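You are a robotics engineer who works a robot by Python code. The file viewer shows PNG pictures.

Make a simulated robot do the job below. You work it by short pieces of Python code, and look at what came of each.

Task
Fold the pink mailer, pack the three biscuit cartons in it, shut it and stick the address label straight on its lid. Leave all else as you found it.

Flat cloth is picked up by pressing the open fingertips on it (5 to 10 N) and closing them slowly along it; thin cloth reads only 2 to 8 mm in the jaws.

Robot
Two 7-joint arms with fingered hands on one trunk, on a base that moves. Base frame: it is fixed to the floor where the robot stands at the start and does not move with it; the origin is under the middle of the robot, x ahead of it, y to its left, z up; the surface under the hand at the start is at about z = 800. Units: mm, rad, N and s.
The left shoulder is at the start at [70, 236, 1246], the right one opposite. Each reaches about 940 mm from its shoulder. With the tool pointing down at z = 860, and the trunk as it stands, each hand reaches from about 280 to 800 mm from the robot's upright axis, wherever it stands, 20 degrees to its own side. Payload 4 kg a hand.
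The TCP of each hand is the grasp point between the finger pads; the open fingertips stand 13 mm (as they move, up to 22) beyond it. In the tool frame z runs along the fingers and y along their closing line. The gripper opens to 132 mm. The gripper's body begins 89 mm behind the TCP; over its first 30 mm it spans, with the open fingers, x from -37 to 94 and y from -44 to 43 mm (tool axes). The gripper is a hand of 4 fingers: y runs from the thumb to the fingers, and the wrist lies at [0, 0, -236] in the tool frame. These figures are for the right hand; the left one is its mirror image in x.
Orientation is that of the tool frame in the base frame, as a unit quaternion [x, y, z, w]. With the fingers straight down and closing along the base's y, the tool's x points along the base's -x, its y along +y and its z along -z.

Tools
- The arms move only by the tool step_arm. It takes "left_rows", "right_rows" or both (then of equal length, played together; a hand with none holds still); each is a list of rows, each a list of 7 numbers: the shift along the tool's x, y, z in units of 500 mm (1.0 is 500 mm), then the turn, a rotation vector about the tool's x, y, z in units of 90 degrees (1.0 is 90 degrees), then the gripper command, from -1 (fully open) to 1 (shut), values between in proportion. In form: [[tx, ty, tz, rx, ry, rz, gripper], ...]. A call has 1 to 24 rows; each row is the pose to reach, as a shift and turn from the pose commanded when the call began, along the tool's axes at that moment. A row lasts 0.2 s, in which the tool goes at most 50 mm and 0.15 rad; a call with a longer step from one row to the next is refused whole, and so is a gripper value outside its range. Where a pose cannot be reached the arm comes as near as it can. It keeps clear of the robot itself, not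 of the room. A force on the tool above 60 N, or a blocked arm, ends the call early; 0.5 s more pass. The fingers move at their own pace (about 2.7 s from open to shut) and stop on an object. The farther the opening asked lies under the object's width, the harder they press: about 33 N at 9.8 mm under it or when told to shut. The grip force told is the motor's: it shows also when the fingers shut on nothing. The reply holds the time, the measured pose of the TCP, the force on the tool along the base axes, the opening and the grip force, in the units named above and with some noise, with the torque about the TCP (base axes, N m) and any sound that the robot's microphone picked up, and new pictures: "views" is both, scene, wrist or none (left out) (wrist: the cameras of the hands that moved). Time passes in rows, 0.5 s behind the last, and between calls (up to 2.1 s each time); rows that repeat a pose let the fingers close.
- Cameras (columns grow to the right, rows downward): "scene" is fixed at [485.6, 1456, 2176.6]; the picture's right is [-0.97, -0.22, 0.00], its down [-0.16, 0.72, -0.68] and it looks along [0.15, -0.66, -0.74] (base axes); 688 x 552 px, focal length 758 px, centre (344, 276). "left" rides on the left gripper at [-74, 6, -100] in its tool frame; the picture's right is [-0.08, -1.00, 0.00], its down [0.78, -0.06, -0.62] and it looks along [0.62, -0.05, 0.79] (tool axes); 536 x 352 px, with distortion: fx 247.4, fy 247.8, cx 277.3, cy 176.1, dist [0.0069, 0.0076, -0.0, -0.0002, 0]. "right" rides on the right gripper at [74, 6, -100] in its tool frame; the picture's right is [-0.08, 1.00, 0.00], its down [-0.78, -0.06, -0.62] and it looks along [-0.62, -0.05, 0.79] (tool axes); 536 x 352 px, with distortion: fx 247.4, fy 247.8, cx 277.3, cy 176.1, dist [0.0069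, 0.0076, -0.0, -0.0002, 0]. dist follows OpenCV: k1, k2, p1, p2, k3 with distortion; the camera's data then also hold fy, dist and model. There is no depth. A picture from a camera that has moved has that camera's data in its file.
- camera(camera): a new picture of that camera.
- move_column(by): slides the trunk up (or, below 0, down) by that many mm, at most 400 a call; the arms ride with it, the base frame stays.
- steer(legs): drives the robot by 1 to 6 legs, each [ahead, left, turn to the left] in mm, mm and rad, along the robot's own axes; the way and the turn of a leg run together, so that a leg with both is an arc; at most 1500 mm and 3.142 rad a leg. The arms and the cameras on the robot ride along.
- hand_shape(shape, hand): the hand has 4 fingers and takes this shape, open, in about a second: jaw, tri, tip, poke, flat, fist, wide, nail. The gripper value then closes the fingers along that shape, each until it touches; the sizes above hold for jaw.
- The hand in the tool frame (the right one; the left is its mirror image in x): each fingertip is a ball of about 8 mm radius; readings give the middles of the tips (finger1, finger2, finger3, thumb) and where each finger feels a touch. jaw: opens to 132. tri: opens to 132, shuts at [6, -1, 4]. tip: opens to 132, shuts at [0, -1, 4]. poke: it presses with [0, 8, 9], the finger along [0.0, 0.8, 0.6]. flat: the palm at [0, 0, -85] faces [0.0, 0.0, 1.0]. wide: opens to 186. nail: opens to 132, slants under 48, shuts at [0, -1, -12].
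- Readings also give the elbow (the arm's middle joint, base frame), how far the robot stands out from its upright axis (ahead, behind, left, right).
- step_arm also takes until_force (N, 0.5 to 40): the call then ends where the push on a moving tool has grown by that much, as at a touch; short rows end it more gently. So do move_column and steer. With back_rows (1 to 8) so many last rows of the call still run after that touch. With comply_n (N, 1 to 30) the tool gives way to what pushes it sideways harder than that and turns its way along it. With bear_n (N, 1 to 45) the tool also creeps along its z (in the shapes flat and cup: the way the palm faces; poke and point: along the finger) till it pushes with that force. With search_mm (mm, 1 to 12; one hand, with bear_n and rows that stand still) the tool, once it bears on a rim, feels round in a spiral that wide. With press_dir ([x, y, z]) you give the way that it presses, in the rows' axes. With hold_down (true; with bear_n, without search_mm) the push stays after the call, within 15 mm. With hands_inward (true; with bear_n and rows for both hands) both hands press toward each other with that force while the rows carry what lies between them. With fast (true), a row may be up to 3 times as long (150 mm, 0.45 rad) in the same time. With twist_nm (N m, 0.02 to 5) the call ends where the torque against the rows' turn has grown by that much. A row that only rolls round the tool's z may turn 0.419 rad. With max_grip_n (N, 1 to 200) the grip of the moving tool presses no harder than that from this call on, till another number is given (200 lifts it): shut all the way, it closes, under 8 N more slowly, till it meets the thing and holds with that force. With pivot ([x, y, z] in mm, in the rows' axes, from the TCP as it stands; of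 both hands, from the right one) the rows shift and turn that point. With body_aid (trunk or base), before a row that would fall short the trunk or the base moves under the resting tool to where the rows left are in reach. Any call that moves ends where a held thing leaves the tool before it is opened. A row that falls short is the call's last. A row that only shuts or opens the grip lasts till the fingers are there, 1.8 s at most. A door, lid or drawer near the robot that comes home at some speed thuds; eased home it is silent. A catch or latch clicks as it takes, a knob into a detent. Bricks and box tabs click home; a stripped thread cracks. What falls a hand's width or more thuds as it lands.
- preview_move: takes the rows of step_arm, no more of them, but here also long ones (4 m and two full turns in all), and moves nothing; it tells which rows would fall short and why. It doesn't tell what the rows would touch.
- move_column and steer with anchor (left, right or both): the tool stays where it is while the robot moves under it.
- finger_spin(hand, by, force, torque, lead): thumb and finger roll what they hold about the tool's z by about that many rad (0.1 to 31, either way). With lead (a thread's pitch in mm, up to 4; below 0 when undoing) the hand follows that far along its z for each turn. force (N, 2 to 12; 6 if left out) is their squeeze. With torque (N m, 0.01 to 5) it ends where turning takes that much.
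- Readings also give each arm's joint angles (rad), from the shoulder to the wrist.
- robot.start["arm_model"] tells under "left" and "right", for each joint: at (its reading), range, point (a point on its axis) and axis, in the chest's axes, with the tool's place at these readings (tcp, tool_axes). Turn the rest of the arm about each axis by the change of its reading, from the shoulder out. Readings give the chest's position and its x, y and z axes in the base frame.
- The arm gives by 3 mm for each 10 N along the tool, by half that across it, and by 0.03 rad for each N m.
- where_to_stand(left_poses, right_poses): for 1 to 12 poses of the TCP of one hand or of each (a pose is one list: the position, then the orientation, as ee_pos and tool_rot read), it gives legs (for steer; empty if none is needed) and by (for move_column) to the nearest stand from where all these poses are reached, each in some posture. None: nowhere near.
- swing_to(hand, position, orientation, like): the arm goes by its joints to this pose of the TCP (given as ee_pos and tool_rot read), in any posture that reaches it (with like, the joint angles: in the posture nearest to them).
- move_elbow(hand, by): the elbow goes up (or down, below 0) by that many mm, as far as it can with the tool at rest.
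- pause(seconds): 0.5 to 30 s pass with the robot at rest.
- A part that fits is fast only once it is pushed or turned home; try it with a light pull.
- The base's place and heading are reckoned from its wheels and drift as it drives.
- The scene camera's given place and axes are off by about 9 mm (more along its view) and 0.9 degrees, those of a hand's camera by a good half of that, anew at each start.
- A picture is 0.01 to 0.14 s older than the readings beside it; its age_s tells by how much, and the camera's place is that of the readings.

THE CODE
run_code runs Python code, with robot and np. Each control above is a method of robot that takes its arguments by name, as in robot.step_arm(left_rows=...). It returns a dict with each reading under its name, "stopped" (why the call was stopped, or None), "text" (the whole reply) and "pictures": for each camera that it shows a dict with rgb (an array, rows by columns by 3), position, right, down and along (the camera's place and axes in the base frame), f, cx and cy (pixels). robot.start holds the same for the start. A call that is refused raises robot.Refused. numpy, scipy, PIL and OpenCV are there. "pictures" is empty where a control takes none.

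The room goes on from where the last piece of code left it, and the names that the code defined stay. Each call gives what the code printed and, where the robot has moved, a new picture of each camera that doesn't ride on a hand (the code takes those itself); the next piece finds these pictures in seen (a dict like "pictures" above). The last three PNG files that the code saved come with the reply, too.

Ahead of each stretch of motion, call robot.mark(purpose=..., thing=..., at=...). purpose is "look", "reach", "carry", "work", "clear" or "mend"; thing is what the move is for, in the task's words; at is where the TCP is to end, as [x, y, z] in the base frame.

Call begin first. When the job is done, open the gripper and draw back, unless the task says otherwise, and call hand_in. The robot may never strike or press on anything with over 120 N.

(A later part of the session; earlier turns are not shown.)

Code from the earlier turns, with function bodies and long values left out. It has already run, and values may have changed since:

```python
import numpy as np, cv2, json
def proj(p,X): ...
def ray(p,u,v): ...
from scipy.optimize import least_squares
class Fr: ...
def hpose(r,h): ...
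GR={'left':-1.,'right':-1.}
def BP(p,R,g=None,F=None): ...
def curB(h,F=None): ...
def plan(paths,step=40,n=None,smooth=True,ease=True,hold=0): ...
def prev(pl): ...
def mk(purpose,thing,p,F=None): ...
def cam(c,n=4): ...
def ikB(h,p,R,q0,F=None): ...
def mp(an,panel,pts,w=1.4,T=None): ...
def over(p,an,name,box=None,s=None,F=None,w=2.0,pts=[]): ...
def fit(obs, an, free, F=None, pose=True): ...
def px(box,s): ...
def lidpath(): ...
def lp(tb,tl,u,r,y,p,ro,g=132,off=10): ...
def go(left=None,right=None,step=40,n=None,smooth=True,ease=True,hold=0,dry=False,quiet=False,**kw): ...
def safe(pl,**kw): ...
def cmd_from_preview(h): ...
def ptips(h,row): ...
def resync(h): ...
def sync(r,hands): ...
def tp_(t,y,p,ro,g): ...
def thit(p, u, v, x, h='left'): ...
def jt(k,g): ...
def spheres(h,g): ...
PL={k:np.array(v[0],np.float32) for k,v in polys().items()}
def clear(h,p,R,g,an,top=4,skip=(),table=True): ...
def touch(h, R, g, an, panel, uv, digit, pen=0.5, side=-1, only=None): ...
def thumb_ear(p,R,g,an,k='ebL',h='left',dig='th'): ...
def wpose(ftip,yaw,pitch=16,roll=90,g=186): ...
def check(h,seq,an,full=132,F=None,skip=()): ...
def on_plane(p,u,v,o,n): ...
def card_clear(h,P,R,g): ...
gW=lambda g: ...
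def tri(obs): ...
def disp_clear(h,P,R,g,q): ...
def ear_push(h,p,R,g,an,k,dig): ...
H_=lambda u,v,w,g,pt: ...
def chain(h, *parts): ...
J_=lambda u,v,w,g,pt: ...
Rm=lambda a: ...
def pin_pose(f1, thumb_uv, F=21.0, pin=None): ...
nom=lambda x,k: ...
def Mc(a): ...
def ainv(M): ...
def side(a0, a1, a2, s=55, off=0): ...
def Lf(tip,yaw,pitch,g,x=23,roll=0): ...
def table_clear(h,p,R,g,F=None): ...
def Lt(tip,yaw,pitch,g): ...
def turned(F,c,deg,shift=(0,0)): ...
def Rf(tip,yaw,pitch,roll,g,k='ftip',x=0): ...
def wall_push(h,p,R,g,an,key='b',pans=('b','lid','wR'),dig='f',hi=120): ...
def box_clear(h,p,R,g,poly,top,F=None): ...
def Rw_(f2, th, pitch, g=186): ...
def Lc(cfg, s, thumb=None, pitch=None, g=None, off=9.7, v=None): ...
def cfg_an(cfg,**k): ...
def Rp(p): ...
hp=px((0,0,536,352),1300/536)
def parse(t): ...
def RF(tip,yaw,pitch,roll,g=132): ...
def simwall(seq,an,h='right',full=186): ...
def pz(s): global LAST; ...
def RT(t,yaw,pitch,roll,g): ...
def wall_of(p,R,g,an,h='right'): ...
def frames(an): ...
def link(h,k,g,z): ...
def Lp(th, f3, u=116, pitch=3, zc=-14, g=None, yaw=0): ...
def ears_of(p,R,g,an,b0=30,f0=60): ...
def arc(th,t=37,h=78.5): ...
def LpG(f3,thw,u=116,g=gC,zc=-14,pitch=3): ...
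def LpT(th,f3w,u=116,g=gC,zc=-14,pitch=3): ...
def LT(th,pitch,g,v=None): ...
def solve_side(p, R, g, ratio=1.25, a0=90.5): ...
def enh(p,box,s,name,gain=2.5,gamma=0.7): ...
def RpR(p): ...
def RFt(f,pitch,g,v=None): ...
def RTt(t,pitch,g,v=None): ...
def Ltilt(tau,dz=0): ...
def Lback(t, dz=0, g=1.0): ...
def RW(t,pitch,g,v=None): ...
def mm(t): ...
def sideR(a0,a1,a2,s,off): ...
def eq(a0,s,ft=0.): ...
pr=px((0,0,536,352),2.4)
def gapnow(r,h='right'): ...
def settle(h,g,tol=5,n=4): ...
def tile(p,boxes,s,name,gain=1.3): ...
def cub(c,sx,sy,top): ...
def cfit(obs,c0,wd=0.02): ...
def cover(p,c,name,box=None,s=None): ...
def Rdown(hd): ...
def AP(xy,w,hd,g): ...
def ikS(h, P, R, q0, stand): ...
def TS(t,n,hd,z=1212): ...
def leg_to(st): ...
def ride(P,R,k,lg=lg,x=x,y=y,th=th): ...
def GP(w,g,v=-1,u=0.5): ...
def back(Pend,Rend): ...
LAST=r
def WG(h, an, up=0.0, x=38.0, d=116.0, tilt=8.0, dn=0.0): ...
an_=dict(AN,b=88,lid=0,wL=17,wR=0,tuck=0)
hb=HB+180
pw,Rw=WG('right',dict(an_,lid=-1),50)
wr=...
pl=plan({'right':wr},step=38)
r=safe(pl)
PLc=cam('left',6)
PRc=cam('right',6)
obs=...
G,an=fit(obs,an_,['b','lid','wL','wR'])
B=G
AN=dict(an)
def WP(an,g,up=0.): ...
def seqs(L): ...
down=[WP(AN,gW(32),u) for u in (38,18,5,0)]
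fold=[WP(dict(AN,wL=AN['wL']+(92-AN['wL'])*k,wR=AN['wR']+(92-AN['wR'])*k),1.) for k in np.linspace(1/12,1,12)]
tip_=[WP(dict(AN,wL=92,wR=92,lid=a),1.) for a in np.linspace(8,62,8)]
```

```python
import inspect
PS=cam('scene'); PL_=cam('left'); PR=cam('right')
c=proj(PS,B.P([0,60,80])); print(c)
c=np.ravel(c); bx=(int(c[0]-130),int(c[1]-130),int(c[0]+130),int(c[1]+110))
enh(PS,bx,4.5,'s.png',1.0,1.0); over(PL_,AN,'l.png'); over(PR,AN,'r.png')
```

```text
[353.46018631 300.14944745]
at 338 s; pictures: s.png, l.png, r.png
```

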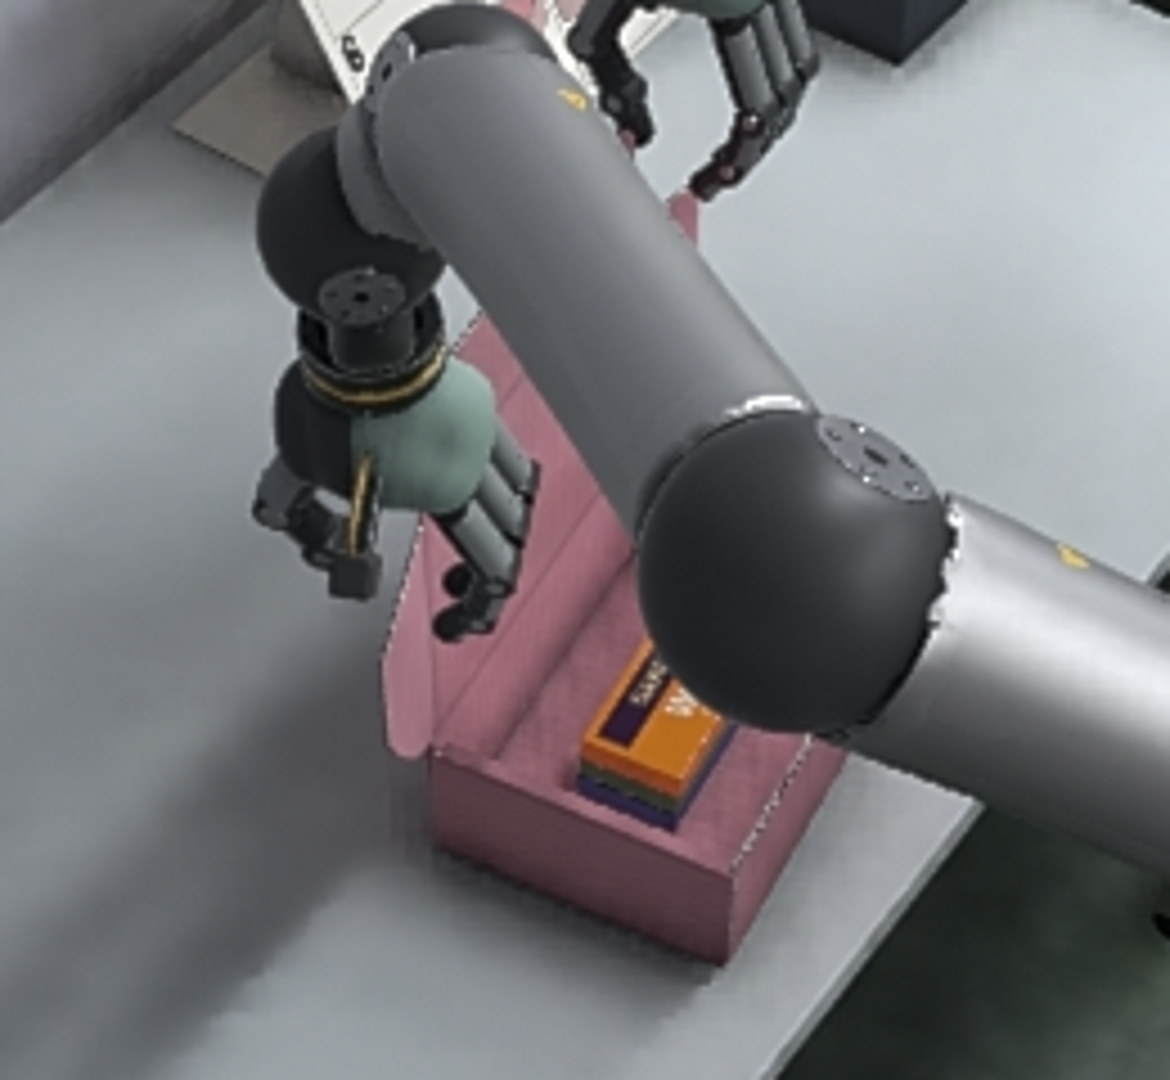

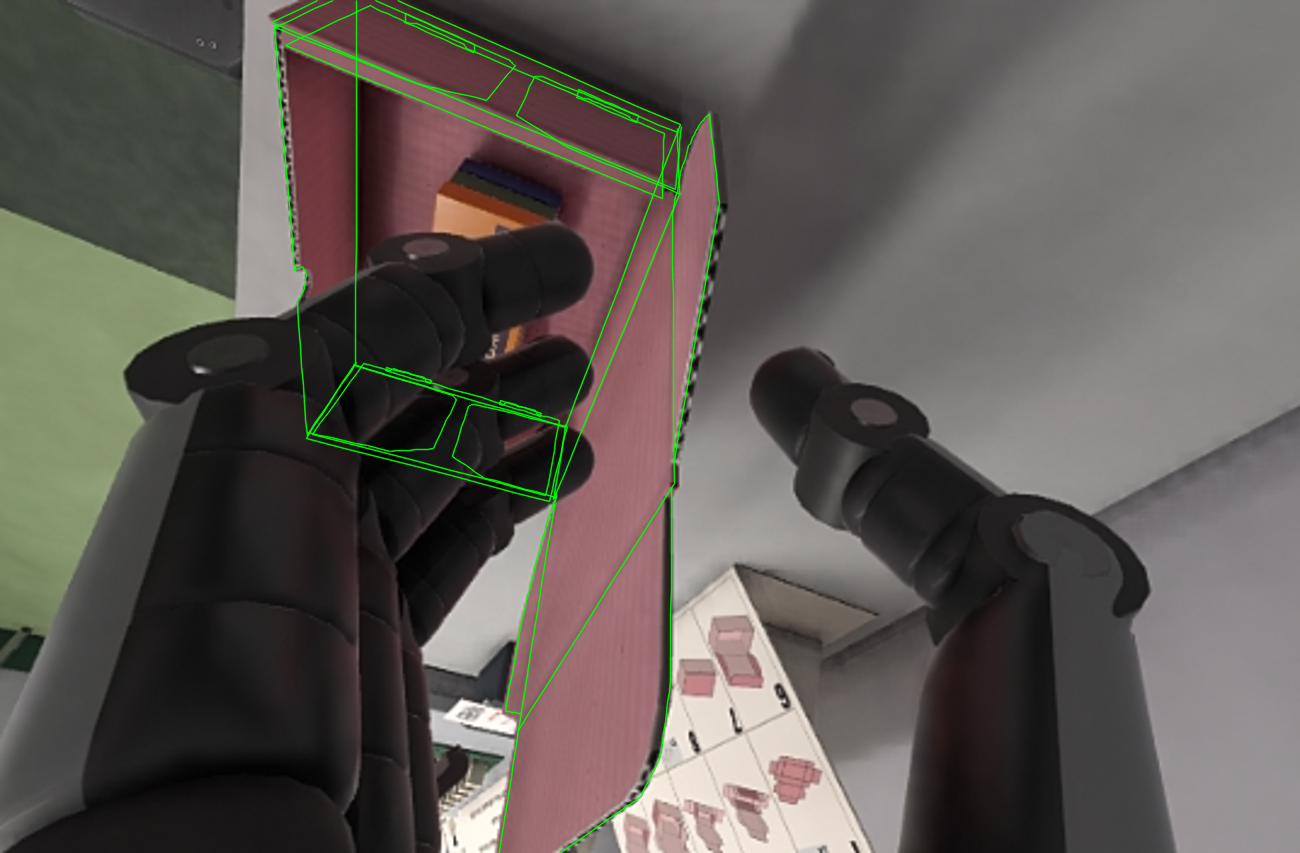

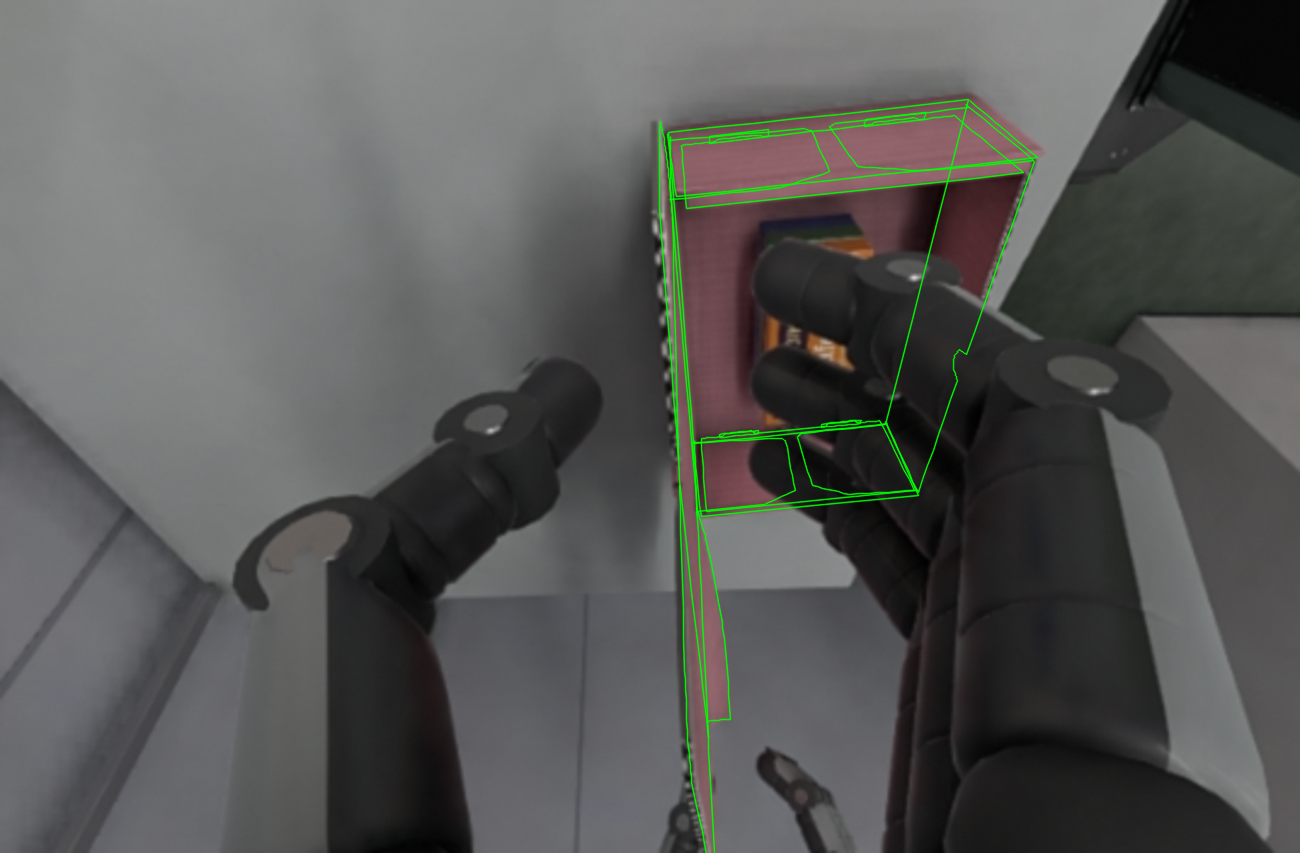

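```python
for nm,L in (('down',down),('fold',fold),('tip',tip_)):
    print(nm,len(L))
    for x in L: print('  ',{h:(B.inv(x[h][0]).round(0).tolist(),round(x[h][2],2)) for h in x})
for k in PL: print(k,PL[k].reshape(-1,2).round(0).tolist() if k in('wL','wR','tuck','lid','f') else '')
for h in ('left','right'):
    print(h,curB(h)[0].round(1),GR[h],check(h,seqs(down)[h],AN,186)[:3])
```

```text
down 4
   {'left': ([-154.0, 81.0, 233.0], 0.66), 'right': ([155.0, 90.0, 233.0], 0.66)}
   {'left': ([-152.0, 81.0, 213.0], 0.66), 'right': ([153.0, 89.0, 213.0], 0.66)}
   {'left': ([-150.0, 81.0, 201.0], 0.66), 'right': ([151.0, 89.0, 200.0], 0.66)}
   {'left': ([-149.0, 81.0, 196.0], 0.66), 'right': ([150.0, 88.0, 195.0], 0.66)}
fold 12
   {'left': ([-148.0, 76.0, 196.0], 1.0), 'right': ([150.0, 83.0, 195.0], 1.0)}
   {'left': ([-146.0, 72.0, 196.0], 1.0), 'right': ([149.0, 78.0, 196.0], 1.0)}
   {'left': ([-144.0, 68.0, 196.0], 1.0), 'right': ([147.0, 73.0, 196.0], 1.0)}
   {'left': ([-141.0, 65.0, 196.0], 1.0), 'right': ([144.0, 69.0, 196.0], 1.0)}
   {'left': ([-138.0, 61.0, 197.0], 1.0), 'right': ([141.0, 65.0, 196.0], 1.0)}
   {'left': ([-135.0, 58.0, 197.0], 1.0), 'right': ([138.0, 61.0, 197.0], 1.0)}
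   {'left': ([-131.0, 56.0, 197.0], 1.0), 'right': ([134.0, 58.0, 197.0], 1.0)}
   {'left': ([-127.0, 54.0, 197.0], 1.0), 'right': ([130.0, 55.0, 197.0], 1.0)}
   {'left': ([-123.0, 52.0, 197.0], 1.0), 'right': ([125.0, 53.0, 197.0], 1.0)}
   {'left': ([-119.0, 51.0, 197.0], 1.0), 'right': ([120.0, 51.0, 197.0], 1.0)}
   {'left': ([-114.0, 51.0, 197.0], 1.0), 'right': ([115.0, 51.0, 197.0], 1.0)}
   {'left': ([-110.0, 51.0, 197.0], 1.0), 'right': ([110.0, 51.0, 197.0], 1.0)}
tip 8
   {'left': ([-110.0, 34.0, 192.0], 1.0), 'right': ([110.0, 34.0, 192.0], 1.0)}
   {'left': ([-110.0, 19.0, 184.0], 1.0), 'right': ([110.0, 19.0, 184.0], 1.0)}
   {'left': ([-110.0, 5.0, 174.0], 1.0), 'right': ([110.0, 5.0, 174.0], 1.0)}
   {'left': ([-110.0, -8.0, 163.0], 1.0), 'right': ([110.0, -8.0, 163.0], 1.0)}
   {'left': ([-110.0, -19.0, 150.0], 1.0), 'right': ([110.0, -19.0, 150.0], 1.0)}
   {'left': ([-110.0, -28.0, 136.0], 1.0), 'right': ([110.0, -28.0, 136.0], 1.0)}
   {'left': ([-110.0, -35.0, 120.0], 1.0), 'right': ([110.0, -35.0, 120.0], 1.0)}
   {'left': ([-110.0, -40.0, 104.0], 1.0), 'right': ([110.0, -40.0, 104.0], 1.0)}
base 
f [[-120.0, -79.0], [-120.0, -153.0], [-10.0, -153.0], [-7.0, -145.0], [0.0, -142.0], [7.0, -145.0], [10.0, -153.0], [120.0, -153.0], [120.0, -79.0]]
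b 
lid [[-112.0, 153.0], [-112.0, 307.0], [112.0, 307.0], [112.0, 153.0]]
tuck [[-110.0, 307.0], [-108.0, 359.0], [-103.0, 372.0], [-91.0, 377.0], [91.0, 377.0], [103.0, 372.0], [108.0, 359.0], [110.0, 307.0]]
efL 
ebL 
wL [[-112.0, 299.0], [-177.0, 278.0], [-177.0, 223.0], [-166.0, 200.0], [-150.0, 177.0], [-133.0, 162.0], [-112.0, 155.0]]
oL 
iL 
efR 
ebR 
wR [[112.0, 299.0], [177.0, 278.0], [177.0, 223.0], [166.0, 200.0], [150.0, 177.0], [133.0, 162.0], [112.0, 155.0]]
oR 
iR 
left [-154.5   73.   245.3] 0.6559139784946236 [(1, 14.6, 'wL', 'f3tip'), (2, 14.6, 'wL', 'thtip'), (3, 14.6, 'wL', 'f1tip')]
right [157.6  88.9 244.7] 0.6559139784946236 [(1, 14.6, 'wR', 'f3tip'), (2, 14.6, 'wR', 'thtip'), (3, 14.6, 'wR', 'f1tip')]
at 338 s; pictures: none, as the robot has not moved
```

```python
mk('reach','lid wings of the mailer',[150,88,195])
S=seqs(down)
pl={h:S[h]+[(S[h][-1][0],S[h][-1][1],1.0)] for h in S}
r=safe(pl,max_grip_n=25)
for h in ('left','right'): print(h,gapnow(r,h),r[h+'_fingertips'])
print([l for l in r['text'].split('\n') if 'touch' in l or 'heard' in l])
```

```text
t 341.7 stopped: None
  left B [-148.    81.3  196.6] F [0.7 0.2 0. ] gap 0.1 gf 25.2 q [ 2.1   0.46 -2.2   1.44 -1.15  0.61 -0.35]
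  right B [151.2  88.9 195. ] F [-0.4  0.2  0.9] gap 0.0 gf 24.9 q [ 2.02  0.26 -2.13  1.21 -1.22  0.68 -0.64]
   left_touch: [[-22.4, 1.4, 5.3], [-0.5, 0.1, 5.3], [23.1, 0.2, 4.3], [0.1, -1.7, 4.2]] | right_touch: [[23.2, 0.2, 3.8], [-0.3, -0.5, 4.9], [-22.9, -1.4, 5.0], [0.2, -2.7, 3.2]] | left joints allow a turn about the tool's z of: [2.793, -3.491] | right joints allow a turn about the tool's z of: [3.665, -2.618] | stops so far: 1, the hardest at 64 N
   err left [1.2 0.7 1. ] [0.  0.1 0.1]
   err right [ 1.   0.5 -0.2] [-0.2  0.1  0. ]
left -2.8 [[-22.4, 6.4, 4.5], [0.4, 6.6, 5.6], [23.0, 7.7, 4.6], [-0.1, -7.8, 2.7]]
right -3.5 [[23.1, 5.5, 4.7], [0.2, 4.7, 5.2], [-23.0, 3.5, 5.2], [0.4, -9.4, 2.5]]
['left_touch: [[-22.4, 1.4, 5.3], [-0.5, 0.1, 5.3], [23.1, 0.2, 4.3], [0.1, -1.7, 4.2]]', 'right_touch: [[23.2, 0.2, 3.8], [-0.3, -0.5, 4.9], [-22.9, -1.4, 5.0], [0.2, -2.7, 3.2]]']
at 342 s; pictures: scene
```

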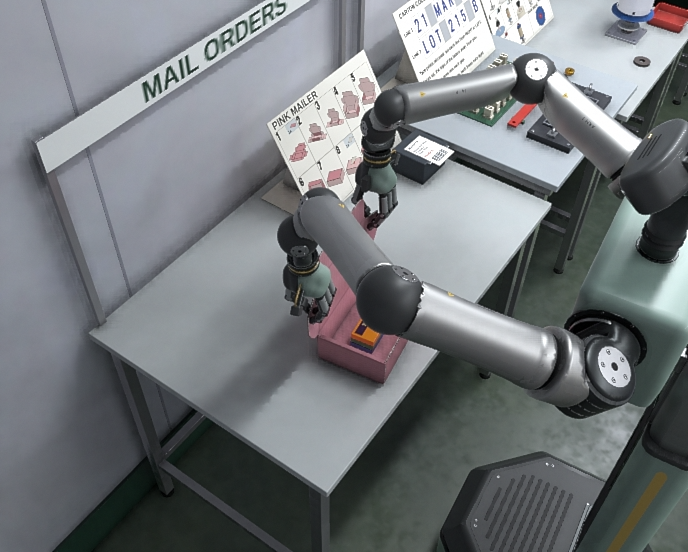

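```python
mk('work','lid wings of the mailer',[110,51,197])
r=safe(seqs(fold))
print([l for l in r['text'].split('\n') if 'moment' in l])
PL_=cam('left'); PR=cam('right')
A2=dict(AN,wL=92,wR=92)
over(PL_,A2,'l.png'); over(PR,A2,'r.png')
```

```text
t 344.5 stopped: None
  left B [-111.    50.9  197.2] F [-0.5  0.5  0.2] gap 0.1 gf 24.8 q [ 2.12  0.41 -2.09  1.64 -1.23  0.39  1.26]
  right B [111.6  49.2 196.6] F [ 0.9  0.6 -0.5] gap 0.0 gf 25.1 q [ 2.07  0.26 -2.04  1.52 -1.23  0.41  1.23]
   left_touch: [[-23.3, -1.5, 4.7], [-0.4, 1.3, 4.7], [22.6, 3.2, 4.5], [-0.5, -2.4, 3.5]] | right_touch: [[23.3, -1.4, 4.8], [-0.2, -1.1, 4.6], [-23.2, -0.9, 5.4], [-0.2, -3.9, 2.9]] | left joints allow a turn about the tool's z of: [4.363, -1.745] | right joints allow a turn about the tool's z of: [1.745, -4.538] | stops so far: 1, the hardest at 64 N
   err left [-1.2  0.4  0.1] [-0.1  0.1  0. ]
   err right [ 1.7 -1.3 -0.5] [-0.2  0.1  0.3]
['left_moment: [-0.06, -0.06, -0.05]', 'right_moment: [0.07, -0.02, 0.09]']
at 345 s; pictures: scene, l.png, r.png
```

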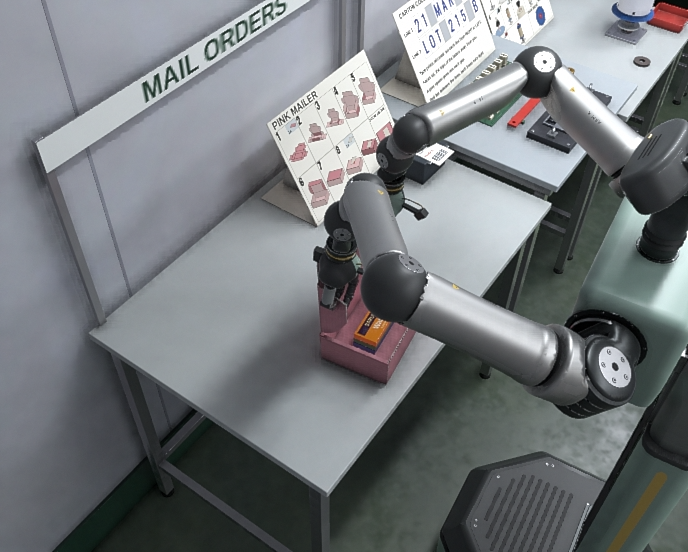

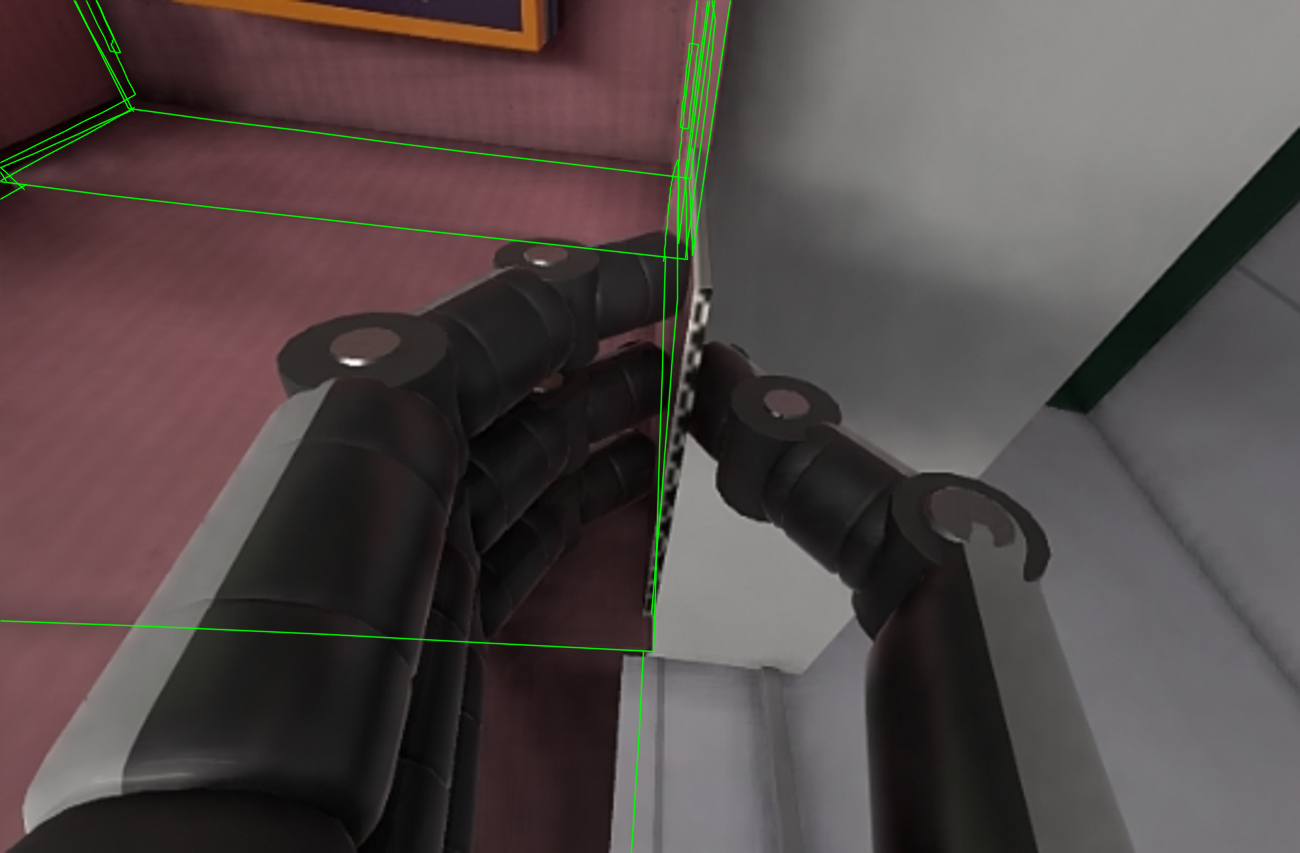

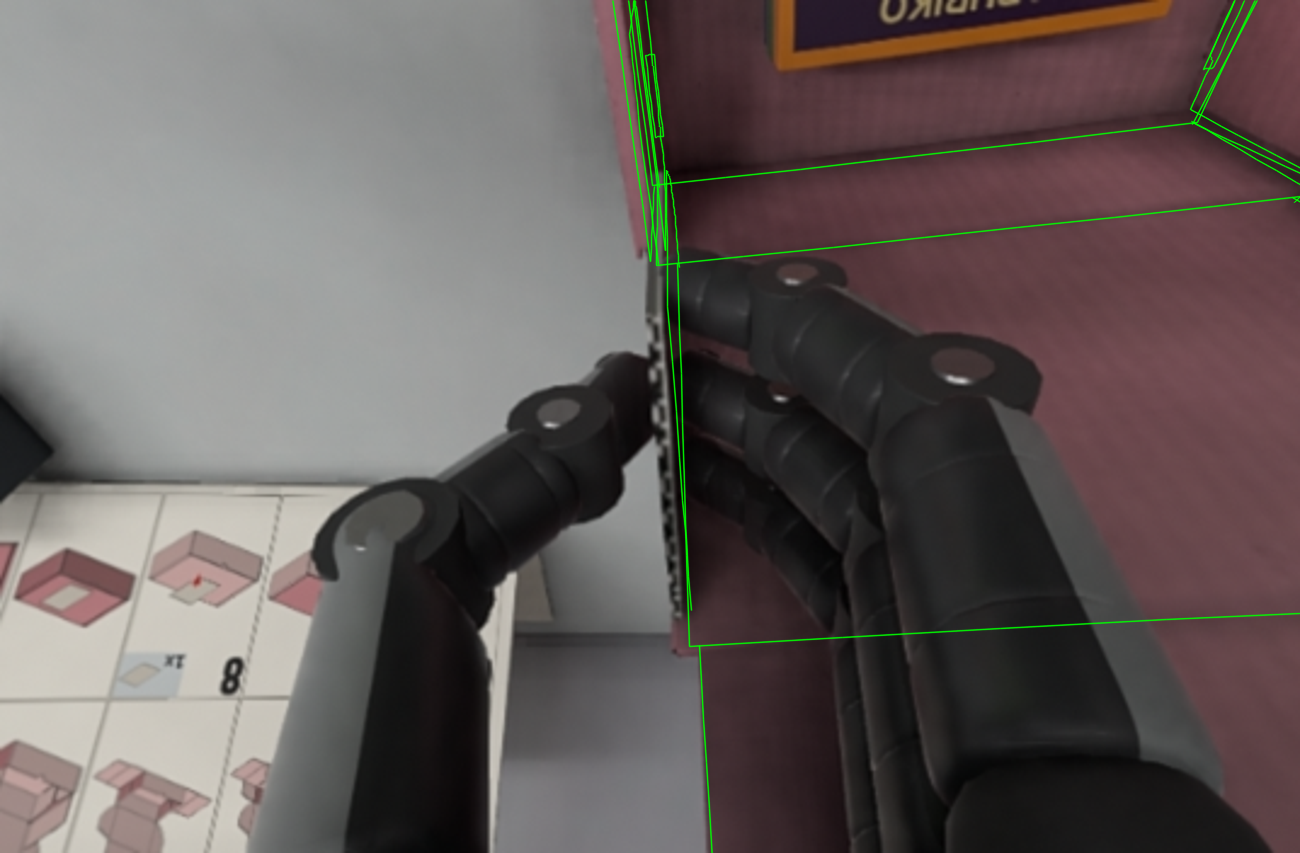

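```python
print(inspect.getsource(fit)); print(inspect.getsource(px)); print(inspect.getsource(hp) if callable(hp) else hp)
enh(PL_,(200,0,340,140),8,'l.png',1.8,0.8); enh(PR,(210,0,350,140),8,'r.png',1.8,0.8)
PS=cam('scene'); over(PS,A2,'s.png',(290,270,440,400),8)
```

```text
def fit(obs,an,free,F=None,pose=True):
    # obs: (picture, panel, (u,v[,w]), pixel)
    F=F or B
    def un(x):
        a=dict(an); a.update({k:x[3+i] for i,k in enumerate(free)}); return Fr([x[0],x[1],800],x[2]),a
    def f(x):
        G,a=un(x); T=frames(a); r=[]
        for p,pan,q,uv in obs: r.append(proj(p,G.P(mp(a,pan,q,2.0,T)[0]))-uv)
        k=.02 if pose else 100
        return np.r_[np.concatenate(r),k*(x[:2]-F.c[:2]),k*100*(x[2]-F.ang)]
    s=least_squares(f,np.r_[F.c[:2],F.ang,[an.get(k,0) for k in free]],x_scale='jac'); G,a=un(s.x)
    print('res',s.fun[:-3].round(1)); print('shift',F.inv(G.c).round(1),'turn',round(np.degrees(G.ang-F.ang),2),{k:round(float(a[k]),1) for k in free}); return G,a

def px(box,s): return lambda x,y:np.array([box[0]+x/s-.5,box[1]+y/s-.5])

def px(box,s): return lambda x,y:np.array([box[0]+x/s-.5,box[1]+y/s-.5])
at 345 s; pictures: l.png, r.png, s.png
```

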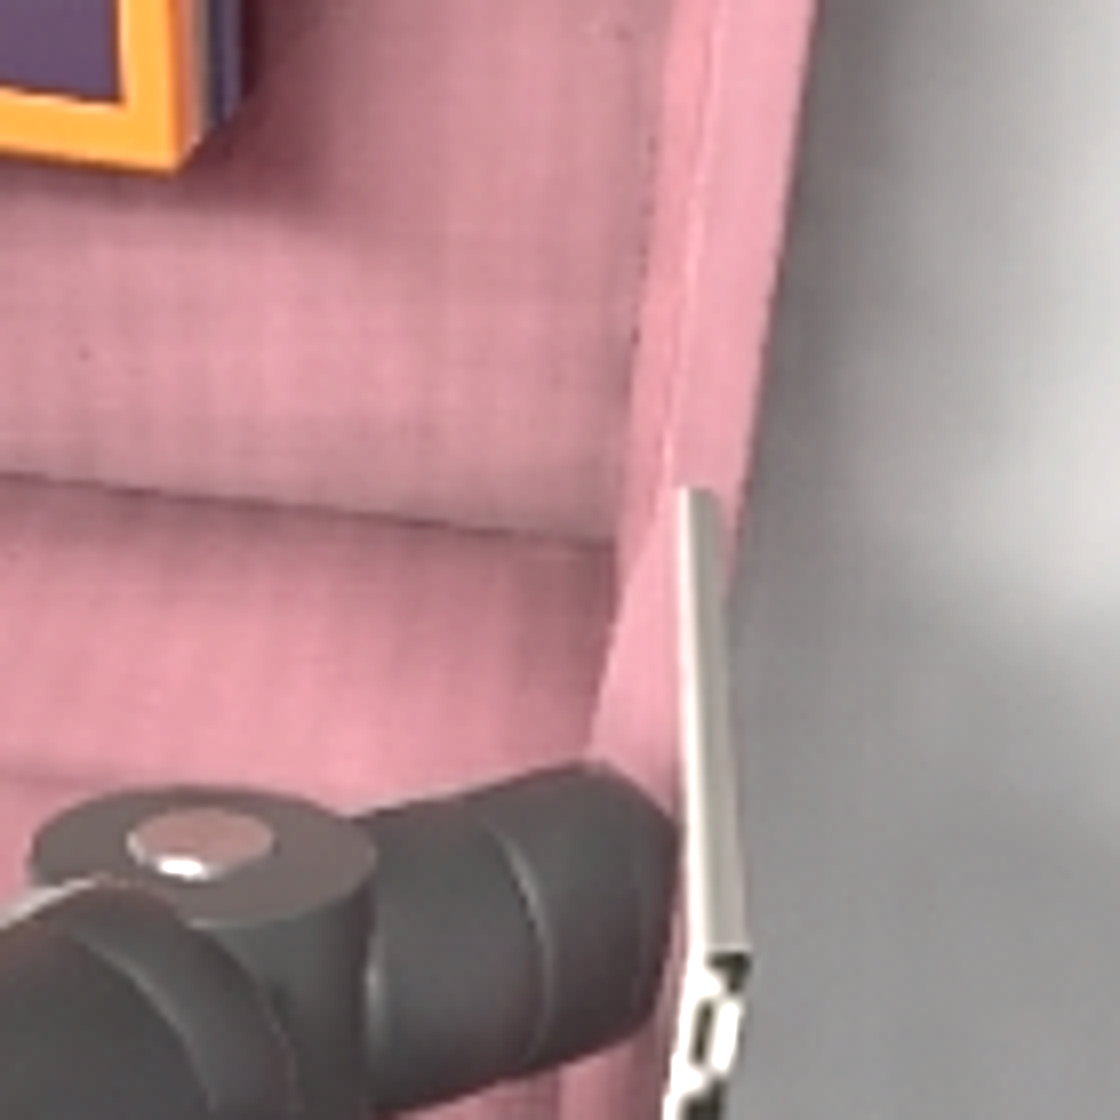

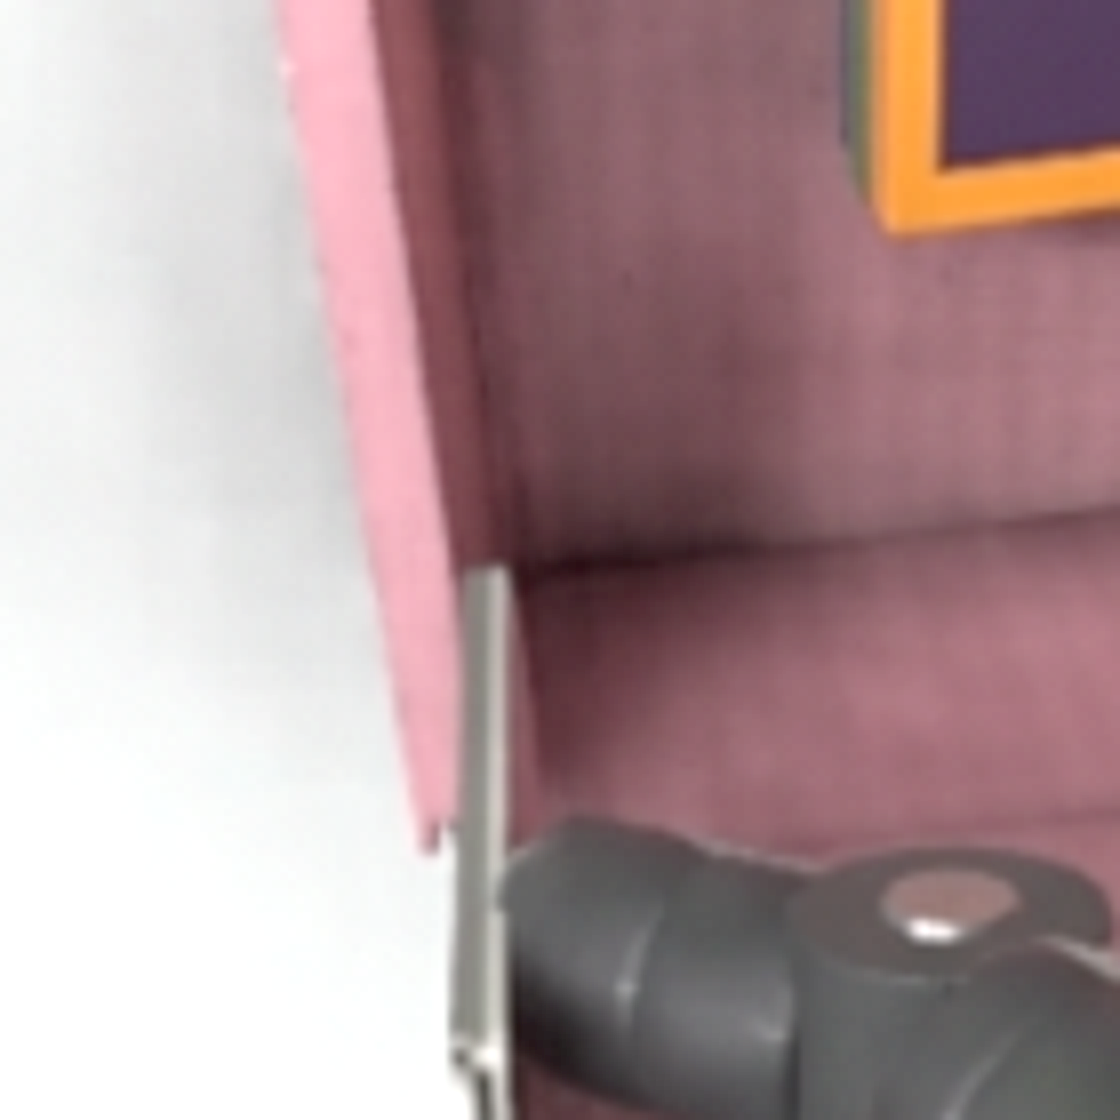

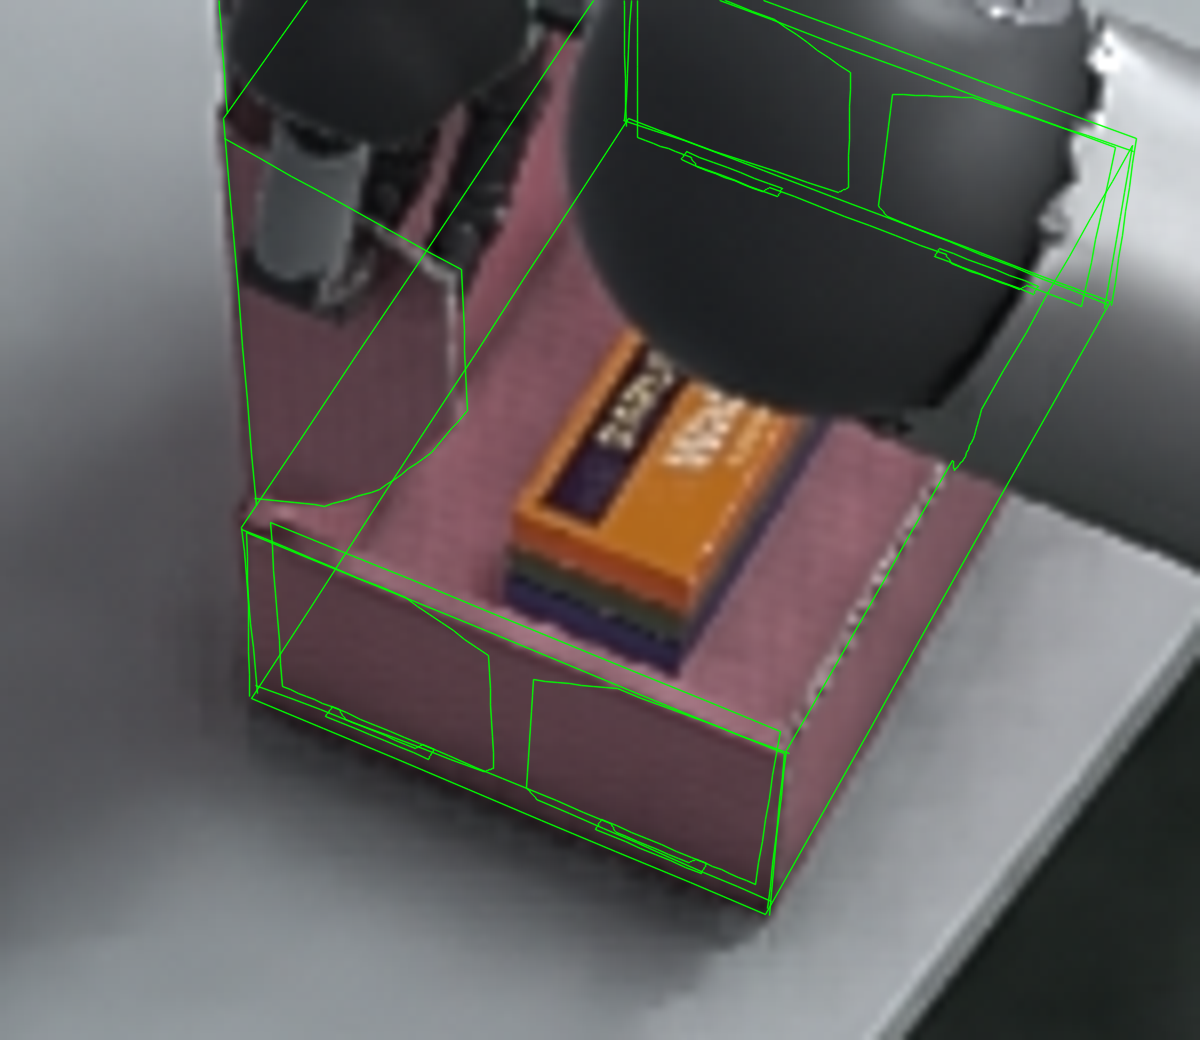

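```python
def fit2(obs,lobs,an,free,F=None,pose=True,prior={}):
    # obs: (pic,panel,(u,v[,w]),pixel); lobs: (pic,panel,q1,q2,pixel) pixel lies on that model edge
    F=F or B
    def un(x):
        a=dict(an); a.update({k:x[3+i] for i,k in enumerate(free)}); return Fr([x[0],x[1],800],x[2]),a
    def f(x):
        G,a=un(x); T_=frames(a); r=[]
        for p,pan,q,uv in obs: r.append(np.ravel(proj(p,G.P(mp(a,pan,q,1.4,T_)[0])))-uv)
        for p,pan,q1,q2,uv in lobs:
            A_=G.P(mp(a,pan,q1,1.4,T_)[0]); C_=G.P(mp(a,pan,q2,1.4,T_)[0]); o=np.array(p['position'],float)
            n=np.cross(A_-o,C_-o); n/=np.linalg.norm(n); d=ray(p,*uv) if ray.__code__.co_argcount>2 else ray(p,uv)
            d=d[1] if isinstance(d,tuple) else d
            r.append([p['f']*n@d/np.linalg.norm(d)])
        k=.02 if pose else 100
        return np.r_[np.concatenate(r),k*(x[:2]-F.c[:2]),k*100*(x[2]-F.ang),[(a[k_]-an[k_])*w_ for k_,w_ in prior.items()]]
    s=least_squares(f,np.r_[F.c[:2],F.ang,[an.get(k,0) for k in free]],x_scale='jac'); G,a=un(s.x)
    print('res',s.fun.round(1)); print('shift',F.inv(G.c).round(1),'turn',round(np.degrees(G.ang-F.ang),2),{k:round(float(a[k]),1) for k in free}); return G,a
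for k in ('oR','iR','oL','iL'): print(k,PL[k].reshape(-1,2).round(1).tolist())
print(list(frames(AN).keys()))
```

```text
oR [[122.30000305175781, -80.0], [197.0, -80.0], [197.0, 80.0], [122.30000305175781, 80.0]]
iR [[204.3000030517578, 76.0], [276.8999938964844, 72.80000305175781], [276.8999938964844, 55.0], [279.8999938964844, 53.0], [279.8999938964844, 31.0], [276.8999938964844, 29.0], [276.8999938964844, -29.0], [279.8999938964844, -31.0], [279.8999938964844, -53.0], [276.8999938964844, -55.0], [276.8999938964844, -72.80000305175781], [204.3000030517578, -76.0], [204.3000030517578, 76.0]]
oL [[-122.30000305175781, -80.0], [-197.0, -80.0], [-197.0, 80.0], [-122.30000305175781, 80.0]]
iL [[-204.3000030517578, 76.0], [-276.8999938964844, 72.80000305175781], [-276.8999938964844, 55.0], [-279.8999938964844, 53.0], [-279.8999938964844, 31.0], [-276.8999938964844, 29.0], [-276.8999938964844, -29.0], [-279.8999938964844, -31.0], [-279.8999938964844, -53.0], [-276.8999938964844, -55.0], [-276.8999938964844, -72.80000305175781], [-204.3000030517578, -76.0], [-204.3000030517578, 76.0]]
['base', 'f', 'b', 'lid', 'tuck', 'efL', 'ebL', 'wL', 'oL', 'sL', 'iL', 'efR', 'ebR', 'wR', 'oR', 'sR', 'iR']
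at 345 s; pictures: none, as the robot has not moved
```

```python
pl_=px((200,0,340,140),8); prr=px((210,0,350,140),8); hq=px((0,0,536,352),1300/536)
obs=[(PL_,'wL',(-177,278),pl_(728,955)),(PL_,'wL',(-177,223),pl_(697,489)),(PR,'wR',(177,278),prr(475,1050)),(PR,'wR',(177,223),prr(488,568)),
     (PL_,'wL',(-112,299),hq(646,612)),(PR,'wR',(112,299),hq(678,613)),
     (PR,'base',(123.5,80,77),prr(428,855))]
Lb=lambda p,q1,q2,uv:(p,'base',q1,q2,uv)
lobs=[Lb(PL_,(-100,77.8,2.8),(100,77.8,2.8),pl_(0,475)),Lb(PL_,(-100,77.8,2.8),(100,77.8,2.8),pl_(610,545)),
      Lb(PR,(-100,77.8,2.8),(100,77.8,2.8),prr(520,578)),Lb(PR,(-100,77.8,2.8),(100,77.8,2.8),prr(1120,512)),
      Lb(PL_,(-123.5,0,77),(-123.5,50,77),pl_(815,0)),Lb(PL_,(-123.5,0,77),(-123.5,50,77),pl_(735,560)),
      Lb(PL_,(-113.8,0,77),(-113.8,50,77),pl_(722,0)),Lb(PL_,(-113.8,0,77),(-113.8,50,77),pl_(665,450)),
      Lb(PR,(123.5,0,77),(123.5,50,77),prr(278,0)),Lb(PR,(113.8,0,77),(113.8,50,77),prr(370,0)),Lb(PR,(113.8,0,77),(113.8,50,77),prr(450,560))]
G,a=fit2(obs,lobs,A2,['wL','wR','lid'])
for h in ('left','right'):
    p,R=hpose(LAST,h); Tw=frames(a)['wL' if h=='left' else 'wR']; q=G.inv(p)
    print(h,q.round(1),((q-Tw[:3,3])@Tw[:3,:3]).round(1))
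print(mp(a,'wL',[(-177,278),(-177,223),(-150,177),(-133,162)]).round(1),mp(a,'wR',[(177,278),(177,223),(150,177),(133,162)]).round(1))
```

```text
res [-0.6  1.7  0.4  0.1  0.4 -1.1 -0.6  0.3  0.7 -2.2  1.4 -0.8  0.6  0.3
 -0.3 -0.8  1.  -0.1 -1.8 -1.4 -3.7 -2.8  0.8  2.6  2.8 -0.1 -0.   0. ]
shift [ 2.9 -3.   0. ] turn 0.79 {'wL': 86.7, 'wR': 92.7, 'lid': -0.7}
left [-113.2   55.5  197.2] [-147.1  273.     1.8]
right [109.4  50.7 196.6] [151.9 272.1   1.6]
[[-115.2   26.   204.1]
 [-115.2   22.4  149.2]
 [-113.7   46.3  101.6]
 [-112.7   62.3   85.5]] [[108.4  26.  204.1]
 [108.4  22.4 149.2]
 [109.7  46.3 101.6]
 [110.5  62.3  85.5]]
at 345 s; pictures: none, as the robot has not moved
```

```python
B=G; AN=a; HB=np.degrees(B.ang)
def relW(an):
    out={}
    for h in ('left','right'):
        p,R=curB(h); Tw=frames(an)['wL' if h=='left' else 'wR']; out[h]=(Tw[:3,:3].T@(p-Tw[:3,3]),Tw[:3,:3].T@R)
    return out
RELW=relW(AN)
def WQ(an,g=1.0,up=0.):
    out={}
    for h in ('left','right'):
        Tw=frames(an)['wL' if h=='left' else 'wR']; q,Rr=RELW[h]; R=Tw[:3,:3]@Rr
        out[h]=BP(Tw[:3,:3]@q+Tw[:3,3]-R[:,2]*up,R,g)
    return out
L=[WQ(dict(AN,wL=wl,wR=wr,lid=l)) for wl,wr,l in [(91,95,1),(96,97,5),(98,98,11),(98,98,18),(98,98,24),(98,98,29),(98,98,32)]]
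for x in L: print({h:B.inv(x[h][0]).round(0).tolist() for h in x})
mk('work','lid of the mailer',B.inv(L[-1]['right'][0]))
r=safe(seqs(L))
print([l for l in r['text'].split('\n') if 'moment' in l])
PL_=cam('left'); PR=cam('right'); PS=cam('scene')
A2=dict(AN,wL=98,wR=98,lid=32)
over(PL_,A2,'l.png'); over(PR,A2,'r.png'); enh(PS,(290,240,460,400),6,'s.png',1.2,0.9)
```

```text
{'left': [-109.0, 51.0, 196.0], 'right': [106.0, 49.0, 196.0]}
{'left': [-106.0, 43.0, 194.0], 'right': [105.0, 40.0, 193.0]}
{'left': [-105.0, 31.0, 189.0], 'right': [104.0, 28.0, 188.0]}
{'left': [-105.0, 18.0, 182.0], 'right': [104.0, 15.0, 181.0]}
{'left': [-105.0, 7.0, 174.0], 'right': [104.0, 4.0, 173.0]}
{'left': [-105.0, -1.0, 167.0], 'right': [104.0, -4.0, 166.0]}
{'left': [-105.0, -6.0, 163.0], 'right': [104.0, -9.0, 161.0]}
t 346.5 stopped: None
  left B [-103.8   -6.2  162.7] F [-0.8 -0.9  1. ] gap 0.1 gf 25.1 q [ 2.1   0.42 -2.11  2.3  -1.25 -0.46  2.11]
  right B [105.6  -8.6 161.9] F [ 1.3 -0.3  1.2] gap 0.0 gf 24.6 q [ 2.06  0.33 -2.05  2.22 -1.21 -0.45  1.94]
   left_touch: [[-23.1, -1.4, 5.2], [-0.2, 0.3, 4.6], [23.1, 2.9, 5.2], [0.0, -2.3, 3.9]] | right_touch: [[23.4, -1.2, 5.6], [-0.6, -1.4, 5.2], [-22.6, -1.4, 5.7], [-0.5, -3.9, 2.5]] | left joints allow a turn about the tool's z of: [5.236, -0.873] | right joints allow a turn about the tool's z of: [1.047, -5.061] | stops so far: 1, the hardest at 64 N
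   err left [ 1.1 -0.2 -0.2] [ 0.1 -0.2 -0.3]
   err right [ 1.5 -0.   0.7] [-0.   0.3  0.2]
['left_moment: [-0.02, 0.01, -0.07]', 'right_moment: [0.03, 0.07, 0.06]']
at 347 s; pictures: scene, l.png, r.png, s.png
```

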